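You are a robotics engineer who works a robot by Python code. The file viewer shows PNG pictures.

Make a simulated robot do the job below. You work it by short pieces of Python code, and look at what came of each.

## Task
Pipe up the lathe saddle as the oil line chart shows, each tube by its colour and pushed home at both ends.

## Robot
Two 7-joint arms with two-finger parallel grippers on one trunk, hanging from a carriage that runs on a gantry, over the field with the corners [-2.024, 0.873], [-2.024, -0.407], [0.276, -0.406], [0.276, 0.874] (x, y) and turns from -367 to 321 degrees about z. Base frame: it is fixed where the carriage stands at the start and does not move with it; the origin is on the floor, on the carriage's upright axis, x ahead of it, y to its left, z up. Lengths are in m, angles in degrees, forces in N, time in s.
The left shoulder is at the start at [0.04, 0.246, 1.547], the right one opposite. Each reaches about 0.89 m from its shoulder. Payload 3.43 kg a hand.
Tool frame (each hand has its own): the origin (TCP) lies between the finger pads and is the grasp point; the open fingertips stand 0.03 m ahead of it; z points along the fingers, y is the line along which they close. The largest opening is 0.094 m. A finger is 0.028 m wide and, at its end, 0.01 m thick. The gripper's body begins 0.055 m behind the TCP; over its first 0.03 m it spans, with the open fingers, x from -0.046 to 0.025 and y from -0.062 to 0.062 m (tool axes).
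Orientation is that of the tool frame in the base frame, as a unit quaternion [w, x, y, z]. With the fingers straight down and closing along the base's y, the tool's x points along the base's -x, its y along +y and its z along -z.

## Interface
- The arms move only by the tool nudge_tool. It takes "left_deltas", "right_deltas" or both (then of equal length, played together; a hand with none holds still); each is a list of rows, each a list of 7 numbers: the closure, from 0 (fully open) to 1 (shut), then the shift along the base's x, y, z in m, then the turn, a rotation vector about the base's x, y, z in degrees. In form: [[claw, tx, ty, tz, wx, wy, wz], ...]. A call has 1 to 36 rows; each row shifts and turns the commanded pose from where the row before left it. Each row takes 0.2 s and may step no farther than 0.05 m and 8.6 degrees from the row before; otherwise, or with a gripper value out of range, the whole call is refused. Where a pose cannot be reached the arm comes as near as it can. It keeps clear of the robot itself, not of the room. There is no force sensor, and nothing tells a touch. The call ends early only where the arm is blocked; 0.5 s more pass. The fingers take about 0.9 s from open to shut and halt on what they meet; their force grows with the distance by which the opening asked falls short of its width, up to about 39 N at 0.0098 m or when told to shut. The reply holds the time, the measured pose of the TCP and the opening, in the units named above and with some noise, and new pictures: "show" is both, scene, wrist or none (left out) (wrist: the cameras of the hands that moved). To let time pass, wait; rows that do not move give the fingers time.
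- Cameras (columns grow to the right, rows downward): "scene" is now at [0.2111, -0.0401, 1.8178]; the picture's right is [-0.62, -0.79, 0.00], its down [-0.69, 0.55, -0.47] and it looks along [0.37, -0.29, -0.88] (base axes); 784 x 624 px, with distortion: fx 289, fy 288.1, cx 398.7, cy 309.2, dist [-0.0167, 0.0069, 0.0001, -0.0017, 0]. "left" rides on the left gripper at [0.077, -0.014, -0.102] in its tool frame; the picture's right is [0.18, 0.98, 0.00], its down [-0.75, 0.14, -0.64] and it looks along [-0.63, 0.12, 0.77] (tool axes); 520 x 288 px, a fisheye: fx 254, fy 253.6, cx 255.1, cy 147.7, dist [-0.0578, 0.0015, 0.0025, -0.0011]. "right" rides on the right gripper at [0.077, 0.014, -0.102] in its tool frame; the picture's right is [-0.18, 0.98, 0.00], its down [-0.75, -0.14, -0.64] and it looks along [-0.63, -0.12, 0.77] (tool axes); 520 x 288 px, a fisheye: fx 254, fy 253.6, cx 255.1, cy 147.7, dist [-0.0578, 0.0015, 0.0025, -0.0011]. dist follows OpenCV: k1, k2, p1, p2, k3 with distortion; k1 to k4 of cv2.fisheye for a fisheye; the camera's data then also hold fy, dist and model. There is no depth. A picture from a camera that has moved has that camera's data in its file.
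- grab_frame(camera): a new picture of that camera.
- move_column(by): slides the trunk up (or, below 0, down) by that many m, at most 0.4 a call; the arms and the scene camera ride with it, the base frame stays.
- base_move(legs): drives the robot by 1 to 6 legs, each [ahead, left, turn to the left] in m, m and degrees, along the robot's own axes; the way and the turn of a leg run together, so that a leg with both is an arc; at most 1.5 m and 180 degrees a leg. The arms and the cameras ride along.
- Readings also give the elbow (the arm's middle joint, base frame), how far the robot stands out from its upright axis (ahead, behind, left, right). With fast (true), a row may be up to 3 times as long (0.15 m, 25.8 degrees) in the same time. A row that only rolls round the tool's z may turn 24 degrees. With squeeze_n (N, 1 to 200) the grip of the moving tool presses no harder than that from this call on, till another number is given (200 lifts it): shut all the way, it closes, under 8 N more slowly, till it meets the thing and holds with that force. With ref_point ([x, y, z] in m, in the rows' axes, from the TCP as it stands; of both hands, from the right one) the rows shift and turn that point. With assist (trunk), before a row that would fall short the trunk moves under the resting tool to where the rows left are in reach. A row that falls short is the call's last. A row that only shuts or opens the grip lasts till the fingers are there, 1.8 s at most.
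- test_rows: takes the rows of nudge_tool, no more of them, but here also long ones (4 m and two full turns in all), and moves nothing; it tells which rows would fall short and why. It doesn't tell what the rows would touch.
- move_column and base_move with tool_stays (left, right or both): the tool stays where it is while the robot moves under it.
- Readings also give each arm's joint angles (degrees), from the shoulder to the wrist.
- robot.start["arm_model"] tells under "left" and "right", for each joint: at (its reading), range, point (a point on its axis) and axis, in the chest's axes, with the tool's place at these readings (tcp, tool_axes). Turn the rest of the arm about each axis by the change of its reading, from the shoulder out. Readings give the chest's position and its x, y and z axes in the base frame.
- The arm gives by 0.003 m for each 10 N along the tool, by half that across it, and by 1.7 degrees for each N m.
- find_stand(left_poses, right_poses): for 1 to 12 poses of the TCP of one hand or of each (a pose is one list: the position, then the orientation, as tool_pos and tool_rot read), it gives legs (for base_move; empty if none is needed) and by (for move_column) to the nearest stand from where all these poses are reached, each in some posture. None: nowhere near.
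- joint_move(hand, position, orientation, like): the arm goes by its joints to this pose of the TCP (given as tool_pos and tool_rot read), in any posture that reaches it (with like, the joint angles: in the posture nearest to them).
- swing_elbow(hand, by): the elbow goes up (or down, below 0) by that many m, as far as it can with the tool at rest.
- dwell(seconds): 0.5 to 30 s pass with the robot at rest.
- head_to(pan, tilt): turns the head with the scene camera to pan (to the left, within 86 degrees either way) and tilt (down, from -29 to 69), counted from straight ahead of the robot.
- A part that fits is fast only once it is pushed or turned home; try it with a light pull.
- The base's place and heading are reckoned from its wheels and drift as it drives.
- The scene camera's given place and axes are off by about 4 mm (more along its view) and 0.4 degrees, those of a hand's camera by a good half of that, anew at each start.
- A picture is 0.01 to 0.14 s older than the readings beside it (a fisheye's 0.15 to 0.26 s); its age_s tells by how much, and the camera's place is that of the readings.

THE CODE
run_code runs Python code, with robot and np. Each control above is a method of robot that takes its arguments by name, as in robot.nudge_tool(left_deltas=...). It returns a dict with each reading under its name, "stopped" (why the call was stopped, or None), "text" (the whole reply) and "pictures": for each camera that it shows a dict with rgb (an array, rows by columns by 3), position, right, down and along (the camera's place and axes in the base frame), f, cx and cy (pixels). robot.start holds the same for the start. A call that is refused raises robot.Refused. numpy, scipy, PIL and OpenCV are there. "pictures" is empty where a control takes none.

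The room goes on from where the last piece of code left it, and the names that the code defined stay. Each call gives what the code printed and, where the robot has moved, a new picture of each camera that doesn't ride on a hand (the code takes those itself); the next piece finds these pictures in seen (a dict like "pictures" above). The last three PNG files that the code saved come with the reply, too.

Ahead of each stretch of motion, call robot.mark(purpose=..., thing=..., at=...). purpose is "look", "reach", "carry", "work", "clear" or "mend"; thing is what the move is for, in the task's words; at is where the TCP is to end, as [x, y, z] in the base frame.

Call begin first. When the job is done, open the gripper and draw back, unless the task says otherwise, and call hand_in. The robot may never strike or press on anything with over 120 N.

Request:
begin()

```text
The code runs in /workdir/runs/start0.
t: 0.0
left_tool_pos: [0.5689, -0.0045, 1.1847]
left_tool_rot: [-0.001, 0.0, 1.0, 0.0]
left_grip_width: 0.0942
left_joint angles: [36.5, -13.4, -28.2, 68.3, 22.6, -107.6, 8.7]
left_elbow: [0.2532, 0.1569, 1.3012]
right_tool_pos: [0.315, -0.4399, 1.1986]
right_tool_rot: [0.0, 0.0, 1.0, 0.0]
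right_grip_width: 0.0941
right_joint angles: [-33.7, 96.6, 13.0, 123.2, -69.5, -6.5, 124.7]
right_elbow: [0.0896, -0.583, 1.5694]
trunk travel left (down, up): [-0.7, 0.081]
robot x, y, heading: [0.001, -0.0021, 0.1]
stands out: [0.615, 0.094, 0.315, 0.656]
chest position: [-0.0006, -0.0001, 1.5471]
chest axes: [[1.0, 0.0, 0.0], [0.0, 1.0, 0.0], [0.0, 0.0, 1.0]]
head pan, tilt: [-38.1, 61.9]
at 0 s; pictures: scene
```

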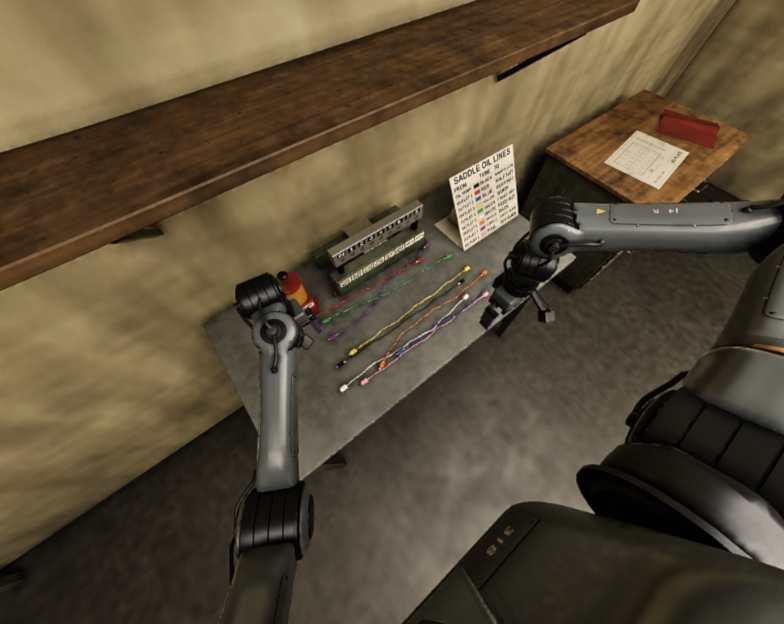

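```python
from PIL import Image
import cv2, json
print(robot.start.keys())
print(robot.start['text'] if 'text' in robot.start else '')
print(robot.start['arm_model'])
p=robot.start['pictures']['scene']
print({k:v for k,v in p.items() if k!='rgb'})
im=Image.fromarray(p['rgb'])
im.crop((260,130,560,410)).resize((1500,1400),Image.LANCZOS).save('a.png')
for c in ['left','right']:
    r=robot.grab_frame(camera=c)
    q=r['pictures'][c]
    print({k:v for k,v in q.items() if k!='rgb'})
    Image.fromarray(q['rgb']).resize((1560,864),Image.LANCZOS).save(c+'.png')
```

```text
dict_keys(['stopped', 'text', 't', 'left_tool_pos', 'left_tool_rot', 'left_grip_width', 'left_joint angles', 'left_elbow', 'right_tool_pos', 'right_tool_rot', 'right_grip_width', 'right_joint angles', 'right_elbow', 'trunk travel left (down, up)', 'robot x, y, heading', 'stands out', 'chest position', 'chest axes', 'head pan, tilt', 'pictures', 'arm_model'])
t: 0.0
left_tool_pos: [0.5689, -0.0045, 1.1847]
left_tool_rot: [-0.001, 0.0, 1.0, 0.0]
left_grip_width: 0.0942
left_joint angles: [36.5, -13.4, -28.2, 68.3, 22.6, -107.6, 8.7]
left_elbow: [0.2532, 0.1569, 1.3012]
right_tool_pos: [0.315, -0.4399, 1.1986]
right_tool_rot: [0.0, 0.0, 1.0, 0.0]
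right_grip_width: 0.0941
right_joint angles: [-33.7, 96.6, 13.0, 123.2, -69.5, -6.5, 124.7]
right_elbow: [0.0896, -0.583, 1.5694]
trunk travel left (down, up): [-0.7, 0.081]
robot x, y, heading: [0.001, -0.0021, 0.1]
stands out: [0.615, 0.094, 0.315, 0.656]
chest position: [-0.0006, -0.0001, 1.5471]
chest axes: [[1.0, 0.0, 0.0], [0.0, 1.0, 0.0], [0.0, 0.0, 1.0]]
head pan, tilt: [-38.1, 61.9]
{'left': {'at': [36.49, -13.42, -28.19, 68.34, 22.56, -107.62, 8.73], 'range': [[-66.0, 170.0], [-23.0, 147.0], [-147.0, 147.0], [2.0, 144.0], [-84.0, 84.0], [-115.0, 115.0], [-172.0, 172.0]], 'point': [[0.04, 0.1732, 0.0], [0.04, 0.2462, 0.0], [0.0988, 0.2226, -0.0795], [0.2561, 0.1532, -0.2458], [0.4952, 0.0066, -0.1962], [0.5688, -0.0047, -0.1725], [0.5688, -0.0047, -0.2275]], 'axis': [[0.0, -1.0, 0.0], [0.804, 0.0, 0.5946], [-0.5784, 0.232, 0.7821], [-0.5014, -0.8573, -0.1165], [-0.3001, 0.0461, 0.9528], [-0.1516, -0.9884, 0.0], [-0.0008, 0.0002, 1.0]], 'slides': [False, False, False, False, False, False, False], 'tcp': [0.5689, -0.0047, -0.3625], 'tool_axes': [[-1.0, -0.0001, -0.0008], [-0.0001, 1.0, -0.0002], [0.0008, -0.0002, -1.0]]}, 'right': {'at': [-33.65, 96.57, 13.02, 123.18, -69.49, -6.54, 124.68], 'range': [[-66.0, 170.0], [-23.0, 147.0], [-147.0, 147.0], [2.0, 144.0], [-84.0, 84.0], [-115.0, 115.0], [-172.0, 172.0]], 'point': [[0.04, -0.1732, 0.0], [0.04, -0.2462, 0.0], [0.0464, -0.3472, 0.0097], [0.0907, -0.5819, 0.0212], [0.3201, -0.4475, -0.0809], [0.315, -0.4402, -0.1585], [0.315, -0.4402, -0.2135]], 'axis': [[0.0, -1.0, 0.0], [-0.8324, 0.0, 0.5541], [0.0634, -0.9934, 0.0952], [0.3488, 0.1115, 0.9305], [0.5648, -0.8174, -0.1138], [0.8227, 0.5685, -0.0001], [0.0, -0.0001, -1.0]], 'slides': [False, False, False, False, False, False, False], 'tcp': [0.315, -0.4402, -0.3485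], 'tool_axes': [[-1.0, 0.0005, 0.0], [0.0005, 1.0, -0.0001], [0.0, -0.0001, -1.0]]}}
{'position': array([ 0.2111, -0.0401,  1.8178]), 'right': array([-0.6176, -0.7865,  0.    ]), 'down': array([-0.6941,  0.545 , -0.4703]), 'along': array([ 0.3699, -0.2905, -0.8825]), 'f': 289.0, 'cx': 398.7, 'cy': 309.2, 'fy': 288.1, 'dist': array([-0.0167,  0.0069,  0.0001, -0.0017,  0.    ]), 'model': 'radial', 'age_s': 0.035}
{'position': array([ 0.4921, -0.02  ,  1.2863]), 'right': array([-1.858e-01,  9.826e-01,  9.000e-04]), 'down': array([0.7536, 0.1419, 0.6419]), 'along': array([ 0.6307,  0.1199, -0.7668]), 'f': 254.0, 'cx': 255.1, 'cy': 147.7, 'fy': 253.6, 'dist': array([-0.0578,  0.0015,  0.0025, -0.0011]), 'model': 'fisheye', 'age_s': 0.19}
{'position': array([ 0.2386, -0.4267,  1.2996]), 'right': array([ 1.842e-01,  9.829e-01, -6.000e-04]), 'down': array([ 0.7537, -0.1409,  0.642 ]), 'along': array([ 0.6308, -0.1187, -0.7667]), 'f': 254.0, 'cx': 255.1, 'cy': 147.7, 'fy': 253.6, 'dist': array([-0.0578,  0.0015,  0.0025, -0.0011]), 'model': 'fisheye', 'age_s': 0.225}
at 0 s; pictures: a.png, left.png, right.png
```

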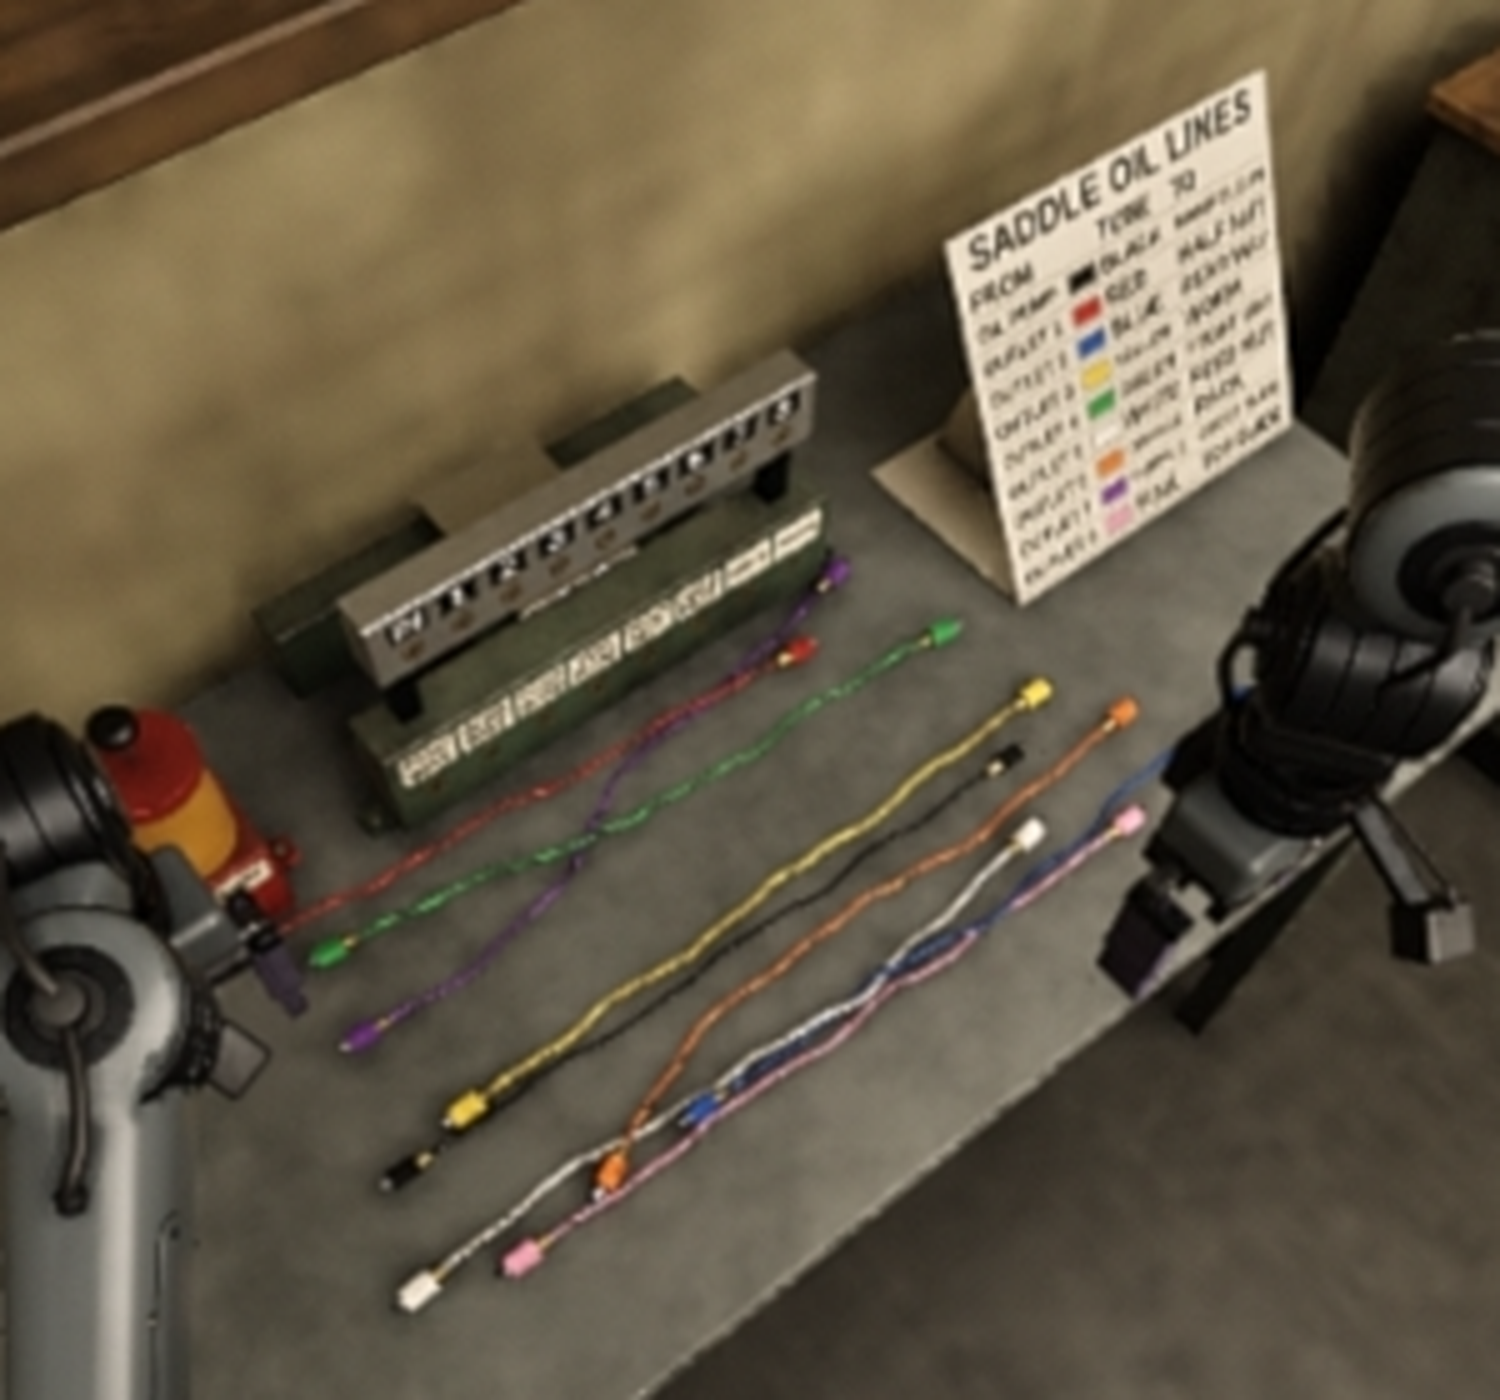

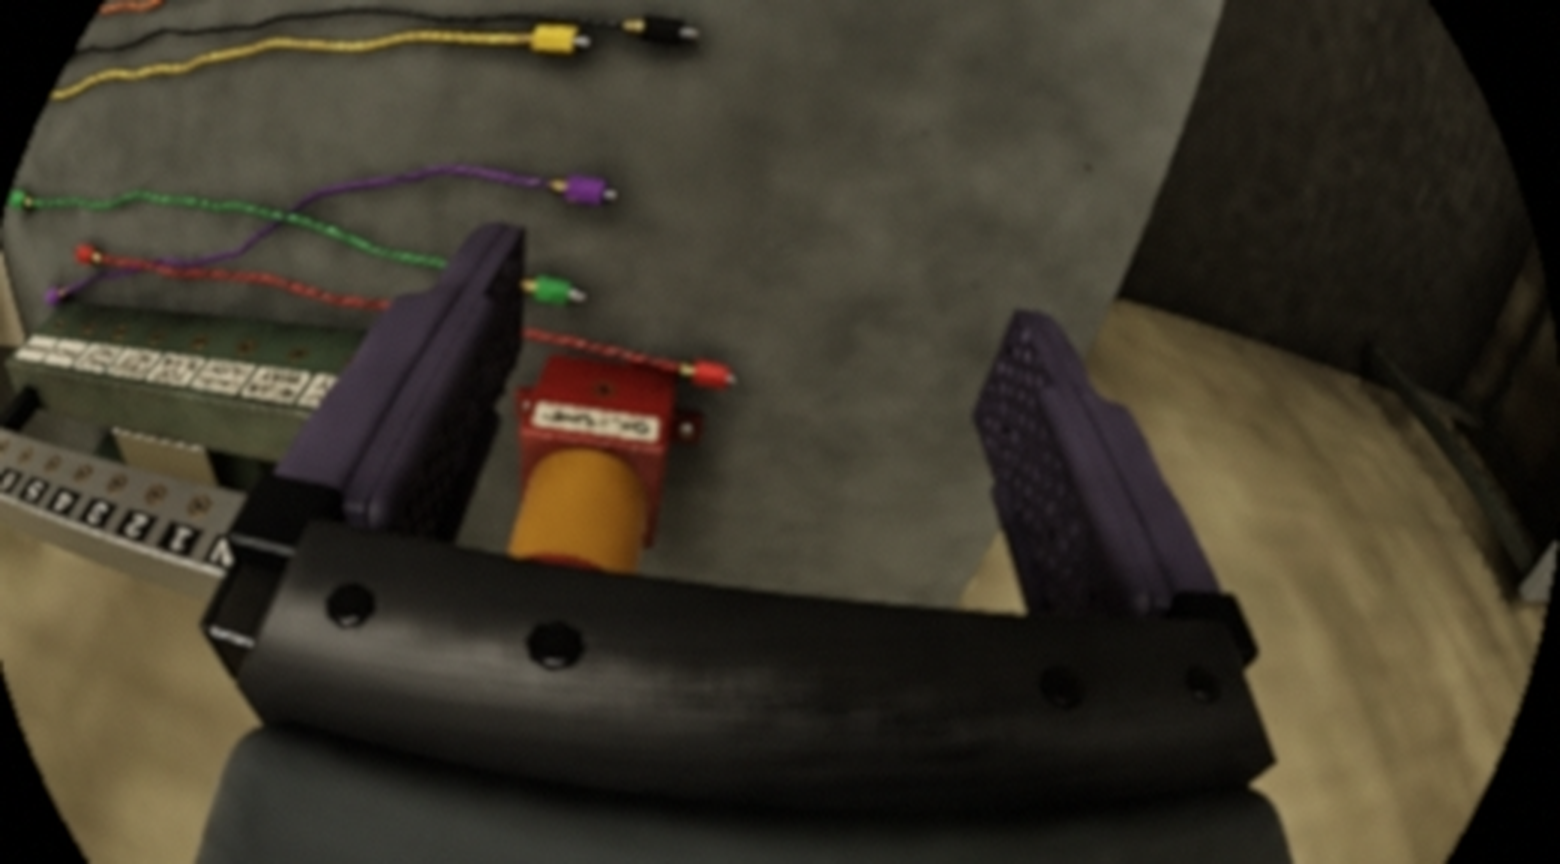

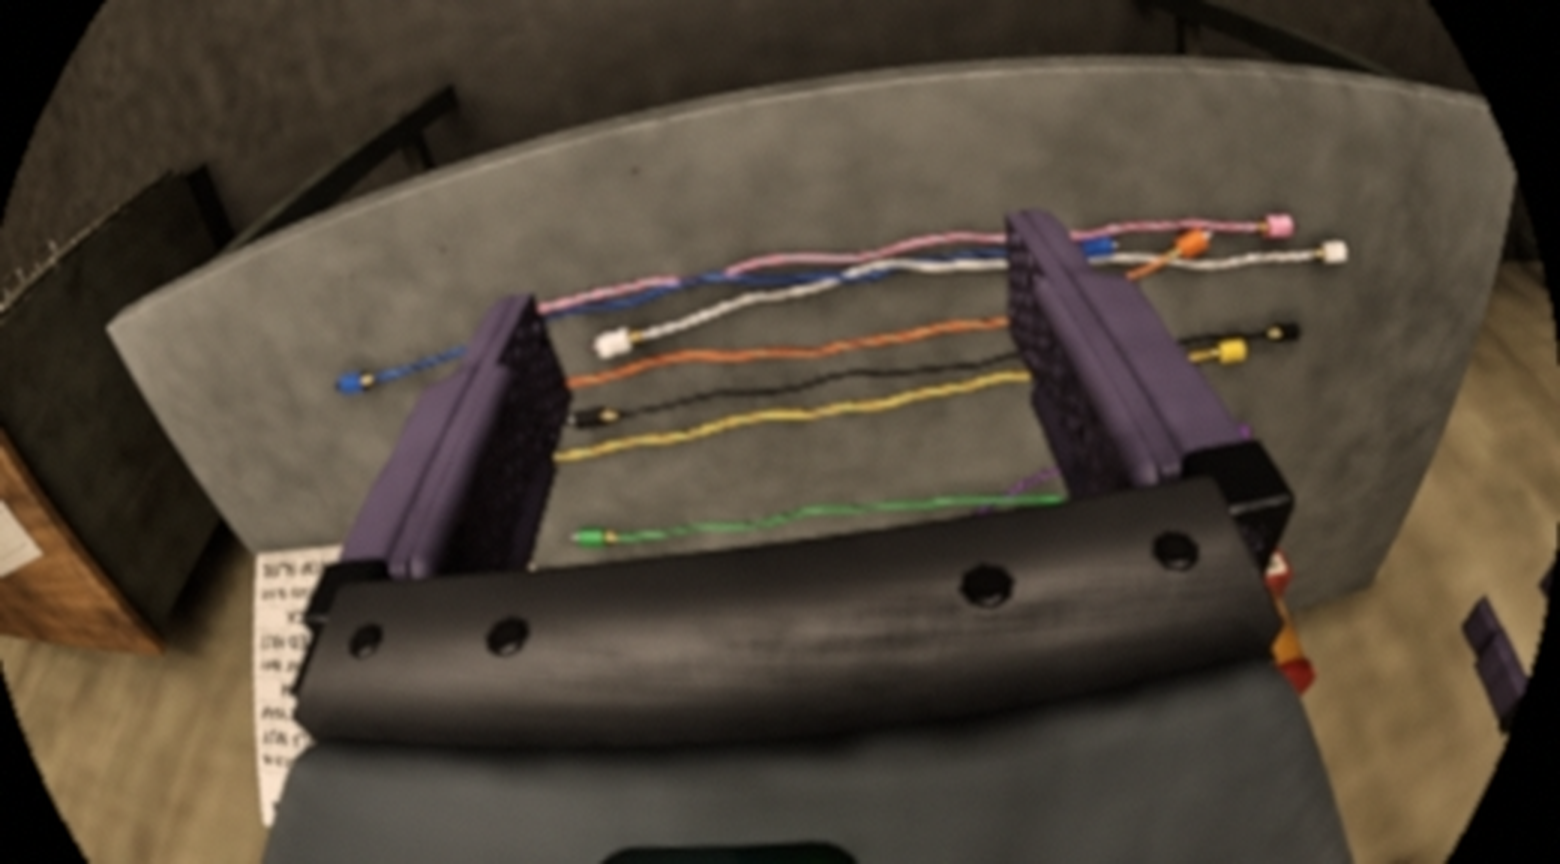

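```python
lib = r'''
import numpy as np, cv2
from PIL import Image, ImageDraw
from scipy.spatial.transform import Rotation as Rot
def Kof(p): return np.array([[p['f'],0,p['cx']],[0,p['fy'],p['cy']],[0,0,1.]])
def Rof(p):
    M=np.array([p['right'],p['down'],p['along']],float)
    U,S,Vt=np.linalg.svd(M); return U@Vt
def ray(p,uv):
    uv=np.array(uv,float).reshape(-1,1,2)
    if p['model']=='fisheye': n=cv2.fisheye.undistortPoints(uv,Kof(p),np.array(p['dist'],float).reshape(4,1))
    else: n=cv2.undistortPoints(uv,Kof(p),np.array(p['dist'],float))
    n=n.reshape(-1,2); d=np.c_[n,np.ones(len(n))]@Rof(p)
    d/=np.linalg.norm(d,axis=1)[:,None]
    return d[0] if len(d)==1 else d
def proj(p,X):
    X=np.array(X,float); one=X.ndim==1; X=X.reshape(-1,3)
    c=(X-p['position'])@Rof(p).T
    if p['model']=='fisheye':
        r=np.hypot(c[:,0],c[:,1]); th=np.arctan2(r,c[:,2]); k=p['dist']
        td=th*(1+k[0]*th**2+k[1]*th**4+k[2]*th**6+k[3]*th**8); s=td/np.maximum(r,1e-12)
        uv=np.c_[p['f']*c[:,0]*s+p['cx'],p['fy']*c[:,1]*s+p['cy']]
    else:
        uv=cv2.projectPoints(c,np.zeros(3),np.zeros(3),Kof(p),np.array(p['dist'],float))[0].reshape(-1,2)
    return uv[0] if one else uv
def onplane(p,uv,val,axis=2):
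    d=ray(p,uv); o=np.array(p['position'])
    t=(val-o[axis])/d[...,axis]
    return o+d*t[...,None] if d.ndim>1 else o+d*t
def tri(obs):
    A=np.zeros((3,3));b=np.zeros(3)
    for p,uv in obs:
        d=ray(p,uv);M=np.eye(3)-np.outer(d,d);A+=M;b+=M@p['position']
    X=np.linalg.solve(A,b)
    return X,[np.round(proj(p,X)-uv,1) for p,uv in obs]
def q2R(q): return Rot.from_quat([q[1],q[2],q[3],q[0]]).as_matrix()
def R2q(R):
    q=Rot.from_matrix(R).as_quat(); return [q[3],q[0],q[1],q[2]]
def crop(p,box,s,name,grid=0,gamma=1.0):
    rgb=p['rgb'] if isinstance(p,dict) else p
    if gamma!=1: rgb=(255*(rgb/255.)**gamma)
    im=Image.fromarray(np.clip(rgb,0,255).astype(np.uint8)).crop(box)
    im=im.resize((im.width*s,im.height*s),Image.BICUBIC)
    if grid:
        d=ImageDraw.Draw(im)
        for u in range((box[0]//grid+1)*grid,box[2],grid):
            x=(u-box[0]+.5)*s; d.line([(x,0),(x,10)],fill=(0,255,255)); d.text((x+2,10),str(u),fill=(0,255,255))
        for v in range((box[1]//grid+1)*grid,box[3],grid):
            y=(v-box[1]+.5)*s; d.line([(0,y),(10,y)],fill=(0,255,255)); d.text((12,y-4),str(v),fill=(0,255,255))
    im.save(name); return im
'''
open('lib.py','w').write(lib); exec(lib)
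np.set_printoptions(precision=4,suppress=True,linewidth=160)
def grab(c,n=6):
    ps=[robot.grab_frame(camera=c)['pictures'][c] for i in range(n)]
    p=dict(ps[-1]); p['rgb']=np.mean([q['rgb'].astype(float) for q in ps],0)
    for k in ['position','right','down','along']: p[k]=np.mean([q[k] for q in ps],0)
    return p
S0=grab('scene',8);L0=grab('left');R0=grab('right')
sa=lambda x,y:(260+x/5-.4,130+y/5-.4)
h=lambda x,y:(x/3-.33,y/3-.33)
for n,o in {'yelL':[(S0,sa(465,1110)),(L0,h(553,40)),(R0,h(1233,350))],
 'blkL':[(S0,sa(402,1172)),(L0,h(662,30)),(R0,h(1288,331))],
 'grnR':[(S0,sa(944,632)),(R0,h(590,537))],
 'whR':[(S0,sa(1028,832)),(R0,h(612,343))],
 'whL':[(S0,sa(418,1291)),(R0,h(1335,252))],
 'grnL':[(S0,sa(328,954)),(L0,h(551,291))],
 'purL':[(S0,sa(362,1036)),(L0,h(585,190))],
 'p1':[(S0,sa(460,620)),(L0,h(200,503))],
 'p2':[(S0,sa(511,593)),(L0,h(154,493))],
 'p3':[(S0,sa(559,566)),(L0,h(117,483))],
 }.items(): print(n,*tri(o))
crop(S0,(430,135,530,255),12,'a.png')
crop(S0,(305,190,435,305),12,'b.png',gamma=.7)
r=robot.grab_frame(camera='scene');print(r['text'])
```

```text
yelL [ 0.5692 -0.122   0.8738] [array([0.3, 1.5]), array([ 0.6, -0.7]), array([-0.9,  2.7])]
blkL [ 0.5589 -0.0638  0.8713] [array([0.3, 1.8]), array([-0. , -0.3]), array([-0.7,  2.5])]
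grnR [ 0.6818 -0.6706  0.8574] [array([-0.6,  1. ]), array([-1.4,  1.2])]
whR [ 0.4959 -0.5877  0.8597] [array([-0.3,  1.4]), array([-1.5,  2.2])]
whL [ 0.4843 -0.0299  0.8758] [array([0.5, 1.6]), array([-0.4,  2.1])]
grnL [ 0.737  -0.1133  0.8684] [array([0.2, 0.2]), array([0. , 0.5])]
purL [ 0.665  -0.0971  0.8691] [array([0.1, 0.6]), array([-0.7,  1. ])]
p1 [ 0.7996 -0.302   1.0445] [array([0.5, 0.3]), array([0.4, 0.9])]
p2 [ 0.7954 -0.3405  1.0487] [array([0.2, 0.1]), array([0.2, 0.5])]
p3 [ 0.7959 -0.3802  1.0481] [array([0.1, 0. ]), array([0. , 0.1])]
taken
at 0 s; pictures: a.png, b.png
```

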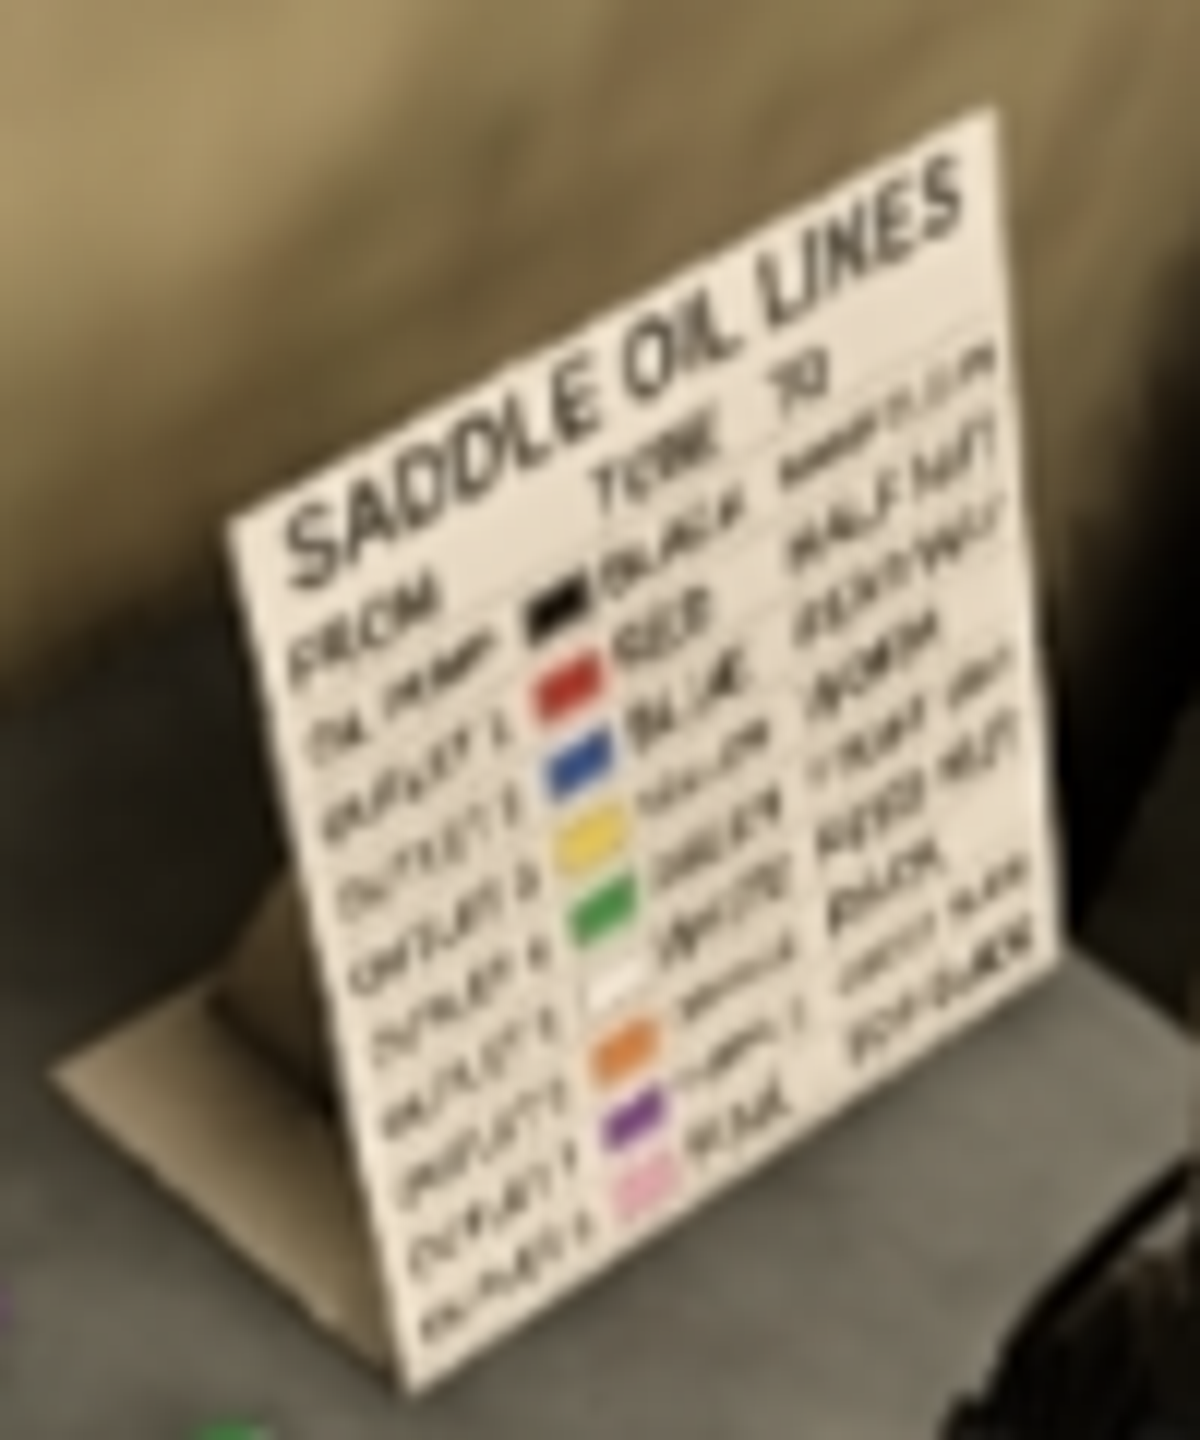

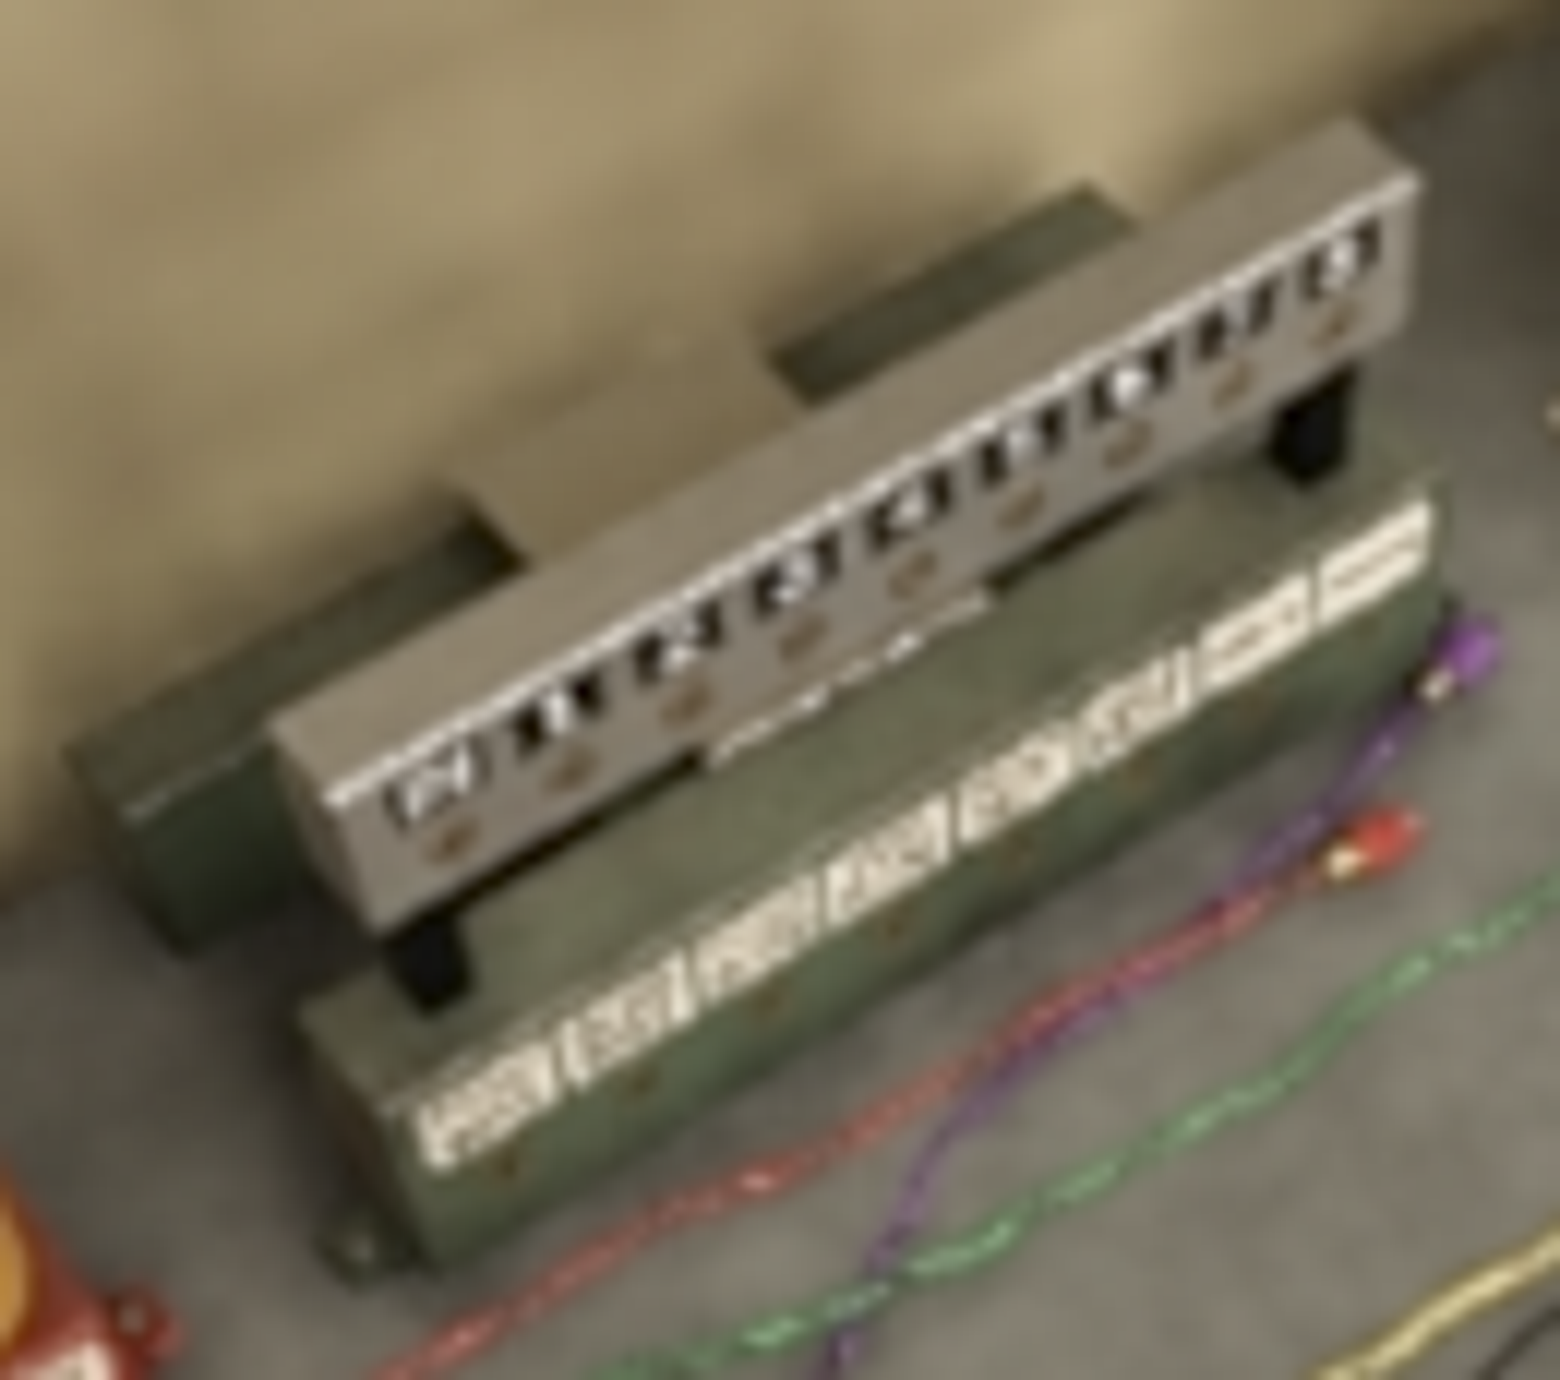

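```python
import time
zt=0.86
for n,uv in {'tblBL':(203,323),'tblFL':(303,478),'tblFR':(577,254),'back1':(440,186),'chartBL':sa(1020,603),'chartBR':sa(1297,422),'chartback':sa(872,470)}.items(): print(n,onplane(S0,uv,zt))
for n,uv in {'shelfback':(0,152),'sb2':(460,0)}.items(): print(n,onplane(S0,uv,1.0,0))
for z in (1.45,1.5,1.55): print(z,onplane(S0,(0,262),z),onplane(S0,(640,0),z))
pl={'red':((None),sa(797,652)),'green':(sa(328,954),sa(944,632)),'purple':(sa(362,1036),sa(835,573)),'yellow':(sa(465,1110),sa(1036,691)),'black':(sa(402,1172),sa(1010,757)),'orange':(sa(612,1173),sa(1124,712)),'white':(sa(418,1291),sa(1028,832)),'pink':(sa(521,1257),sa(1128,820)),'blue':(sa(702,1110),None)}
for k,v in pl.items(): print(k,[None if u is None else onplane(S0,u,0.869) for u in v])
print('redL',onplane(L0,h(712,376),.869),'blueR',onplane(R0,h(350,383),.869))
sb=lambda x,y:(305+x/12-.46,190+y/12-.46)
print('sad1',tri([(S0,sb(640,1085)),(L0,h(298,353))]))
print('sad2',tri([(S0,sb(770,1003)),(L0,h(246,346))]))
for u in [(505,1168),(640,1085),(770,1003),(895,927),(1018,850),(1138,778),(1253,706),(1365,637)]: print(onplane(S0,sb(*u),0.795,0))
print('pump',onplane(L0,h(603,390),0.795,0))
lib2=r'''
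def fk(side,q,full=False):
    m=AM[side]; T=np.eye(4); pts=[]
    for i in range(7):
        p=np.array(m['point'][i]); a=np.array(m['axis'][i]); a=a/np.linalg.norm(a)
        pts.append((T@np.r_[p,1])[:3])
        R=Rot.from_rotvec(a*np.radians(q[i]-m['at'][i])).as_matrix()
        M=np.eye(4);M[:3,:3]=R;M[:3,3]=p-R@p; T=T@M
    pos=(T@np.r_[m['tcp'],1])[:3]; R=T[:3,:3]@np.array(m['tool_axes']).T
    return (pos,R,pts) if full else (pos,R)
def toolR(yaw,tilt):
    # plug direction: yaw from +x; fingers lean forward by tilt from straight down
    return Rot.from_euler('z',yaw,degrees=True).as_matrix()@Rot.from_euler('y',-tilt,degrees=True).as_matrix()@np.diag([-1.,1,-1])
'''
AM=robot.start['arm_model']; exec(lib2)
from scipy.optimize import least_squares
def ik(side,pos,R,chest,q0):
    rg=np.array(AM[side]['range']); mid=rg.mean(1); hw=(rg[:,1]-rg[:,0])/2
    def f(q):
        p,Rr=fk(side,q)
        return np.r_[(p+chest-pos)*1000,Rot.from_matrix(Rr@R.T).as_rotvec()*300,0.3*((q-mid)/hw)**3]
    s=least_squares(f,np.clip(q0,rg[:,0]+1,rg[:,1]-1),bounds=(rg[:,0],rg[:,1]),max_nfev=60)
    return s.x,np.linalg.norm(s.fun[:6])
print(toolR(0,30))
for ch in ([0.15,-0.38,1.40],[0.12,-0.38,1.32],[0.2,-0.38,1.45]):
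  print(ch)
  for side,pos,yaw in [('left',(.46,-.03,.89),90),('left',(.74,-.12,.89),90),('left',(.76,-.1,.93),0),('left',(.76,-.58,.93),0),('left',(.76,-.55,1.07),0),('right',(.44,-.68,.89),-90),('right',(.72,-.53,.89),-90),('right',(.76,-.26,.93),0),('right',(.76,-.3,1.07),0)]:
    q,e=ik(side,np.array(pos),toolR(yaw,30),np.array(ch),np.array([20,30,0,70,0,-40,0.]))
    print(side,pos,yaw,np.round(q),round(e,1))
```

```text
tblBL [1.011  0.2454 0.86  ]
tblFL [0.3485 0.2007 0.86  ]
tblFR [ 0.3556 -1.1115  0.86  ]
back1 [ 1.0259 -0.9372  0.86  ]
chartBL [ 0.666  -0.7463  0.86  ]
chartBR [ 0.6618 -1.097   0.86  ]
chartback [ 0.8572 -0.7486  0.86  ]
shelfback [1.     0.2036 1.5086]
sb2 [ 1.     -0.8791  1.5212]
1.45 [0.8211 0.2817 1.45  ] [ 0.8031 -1.5677  1.45  ]
1.5 [0.7382 0.2379 1.5   ] [ 0.7226 -1.36    1.5   ]
1.55 [0.6553 0.1942 1.55  ] [ 0.6421 -1.1524  1.55  ]
red [None, array([ 0.7376, -0.5593,  0.869 ])]
green [array([ 0.7377, -0.1131,  0.869 ]), array([ 0.6784, -0.6685,  0.869 ])]
purple [array([ 0.6672, -0.0982,  0.869 ]), array([ 0.7818, -0.6387,  0.869 ])]
yellow [array([ 0.5762, -0.1247,  0.869 ]), array([ 0.5883, -0.6861,  0.869 ])]
black [array([ 0.5657, -0.0665,  0.869 ]), array([ 0.5551, -0.6249,  0.869 ])]
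orange [array([ 0.4775, -0.1777,  0.869 ]), array([ 0.5299, -0.7273,  0.869 ])]
white [array([ 0.4917, -0.0313,  0.869 ]), array([ 0.4969, -0.5877,  0.869 ])]
pink [array([ 0.4686, -0.0967,  0.869 ]), array([ 0.4571, -0.6559,  0.869 ])]
blue [array([ 0.4752, -0.2532,  0.869 ]), None]
redL [ 0.7837 -0.0014  0.869 ] blueR [ 0.4718 -0.8017  0.869 ]
sad1 (array([ 0.789 , -0.298 ,  0.9013]), [array([0.2, 0.2]), array([0.1, 0.6])])
sad2 (array([ 0.7894, -0.3488,  0.9008]), [array([0.3, 0.3]), array([0.1, 0.7])])
[ 0.795  -0.2486  0.8943]
[ 0.795  -0.2999  0.8939]
[ 0.795  -0.3508  0.8946]
[ 0.795  -0.4008  0.8938]
[ 0.795  -0.4515  0.8942]
[ 0.795  -0.5022  0.8929]
[ 0.795  -0.5521  0.8933]
[ 0.795  -0.6019  0.8931]
pump [ 0.795  -0.0717  0.8866]
[[-0.866  0.     0.5  ]
 [ 0.     1.     0.   ]
 [-0.5    0.    -0.866]]
[0.15, -0.38, 1.4]
left (0.46, -0.03, 0.89) 90 [  -3.   44.  -45.  111.   40. -102.   99.] 0.0
left (0.74, -0.12, 0.89) 90 [ 37.   4. -40.  45.  41. -89.  78.] 0.0
left (0.76, -0.1, 0.93) 0 [ 19.  21. -13.  80. -36. -59.  50.] 0.0
left (0.76, -0.58, 0.93) 0 [ 50. -23. -63.  31. -14. -56.  77.] 27.8
left (0.76, -0.55, 1.07) 0 [ 54. -19. -50.  49. -33. -77.  84.] 0.0
right (0.44, -0.68, 0.89) -90 [   4.   45.  -60.  114.   40. -107.  109.] 0.0
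right (0.72, -0.53, 0.89) -90 [ 38.  -2. -48.  45.  31. -95.  96.] 0.0
right (0.76, -0.26, 0.93) 0 [ 48. -13. -62.  41. -20. -60.  80.] 0.0
right (0.76, -0.3, 1.07) 0 [ 41.  -8. -42.  72. -20. -85.  63.] 0.0
[0.12, -0.38, 1.32]
left (0.46, -0.03, 0.89) 90 [  -3.   43.  -33.  120.   25. -113.  102.] 0.0
left (0.74, -0.12, 0.89) 90 [  43.    8.  -44.   52.   39. -100.   77.] 0.0
left (0.76, -0.1, 0.93) 0 [ 26.  15.  -3.  82. -48. -70.  51.] 0.0
left (0.76, -0.58, 0.93) 0 [ 55. -23. -56.  34. -20. -63.  76.] 24.4
left (0.76, -0.55, 1.07) 0 [ 60. -23. -40.  46. -31. -82.  75.] 0.0
right (0.44, -0.68, 0.89) -90 [  -8.   34.  -27.  123.   -0. -115.  121.] 4.2
right (0.72, -0.53, 0.89) -90 [  44.    0.  -49.   52.   29. -105.   95.] 0.0
right (0.76, -0.26, 0.93) 0 [ 53. -14. -53.  45. -28. -67.  80.] 0.0
right (0.76, -0.3, 1.07) 0 [ 47. -13. -34.  70. -19. -91.  56.] 0.0
[0.2, -0.38, 1.45]
left (0.46, -0.03, 0.89) 90 [ -9.  44. -49. 108.  43. -94. 102.] 0.0
left (0.74, -0.12, 0.89) 90 [ 29.   5. -41.  50.  45. -86.  77.] 0.0
left (0.76, -0.1, 0.93) 0 [ 11.  24. -17.  84. -28. -54.  49.] 0.0
left (0.76, -0.58, 0.93) 0 [ 44. -23. -70.  31. -10. -55.  80.] 19.8
left (0.76, -0.55, 1.07) 0 [ 45. -15. -57.  59. -27. -79.  84.] 0.0
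right (0.44, -0.68, 0.89) -90 [ -1.  44. -64. 110.  41. -99. 114.] 0.0
right (0.72, -0.53, 0.89) -90 [ 31.  -1. -51.  49.  35. -92.  97.] 0.0
right (0.76, -0.26, 0.93) 0 [ 42. -10. -69.  47. -15. -60.  82.] 0.0
right (0.76, -0.3, 1.07) 0 [ 37.  -3. -49.  78. -28. -84.  77.] 0.0
at 0 s; pictures: none, as the robot has not moved
```

```python
robot.mark(purpose='reach',thing='oil tubes and lathe saddle',at=[0.74,-0.39,1.185])
r=robot.base_move(legs=[[0.17,-0.39,0]]); print(r['text'])
S1=grab('scene');L1=grab('left');R1=grab('right')
r=robot.head_to(pan=-3,tilt=66); print(r['text'])
S2=grab('scene')
crop(S2,(220,130,620,430),4,'a.png',grid=20,gamma=.8)
crop(L1,(0,0,520,288),3,'left.png',grid=20);crop(R1,(0,0,520,288),3,'right.png',grid=20)
```

```text
t: 2.8
left_tool_pos: [0.7416, -0.3918, 1.1844]
left_tool_rot: [0.0, 0.0, 1.0, 0.0]
left_grip_width: 0.0942
left_joint angles: [36.5, -13.4, -28.2, 68.3, 22.6, -107.6, 8.7]
left_elbow: [0.4299, -0.236, 1.3025]
right_tool_pos: [0.4868, -0.828, 1.1977]
right_tool_rot: [0.0, 0.0, 1.0, 0.0]
right_grip_width: 0.0941
right_joint angles: [-33.6, 96.6, 13.0, 123.2, -69.5, -6.5, 124.7]
right_elbow: [0.2624, -0.9691, 1.5659]
trunk travel left (down, up): [-0.7, 0.081]
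robot x, y, heading: [0.1718, -0.3869, -0.1]
stands out: [0.615, 0.094, 0.315, 0.656]
chest position: [0.172, -0.3875, 1.5464]
chest axes: [[1.0, 0.0, 0.0001], [0.0, 1.0, -0.0001], [-0.0001, 0.0001, 1.0]]
head pan, tilt: [-38.1, 61.9]
t: 4.2
left_tool_pos: [0.7417, -0.3922, 1.1844]
left_tool_rot: [-0.001, 0.0, 1.0, 0.0]
left_grip_width: 0.0942
left_joint angles: [36.5, -13.4, -28.2, 68.3, 22.6, -107.6, 8.7]
left_elbow: [0.4248, -0.2334, 1.3011]
right_tool_pos: [0.487, -0.8283, 1.1976]
right_tool_rot: [0.0, 0.0, 1.0, 0.0]
right_grip_width: 0.0941
right_joint angles: [-33.6, 96.6, 13.0, 123.2, -69.5, -6.5, 124.7]
right_elbow: [0.2611, -0.9707, 1.5675]
trunk travel left (down, up): [-0.7, 0.081]
robot x, y, heading: [0.172, -0.3873, -0.1]
stands out: [0.615, 0.094, 0.315, 0.656]
chest position: [0.1722, -0.3878, 1.5464]
chest axes: [[1.0, 0.0, 0.0], [0.0, 1.0, 0.0], [0.0, 0.0, 1.0]]
head pan, tilt: [-3.0, 65.9]
at 4 s; pictures: scene, a.png, left.png, right.png
```

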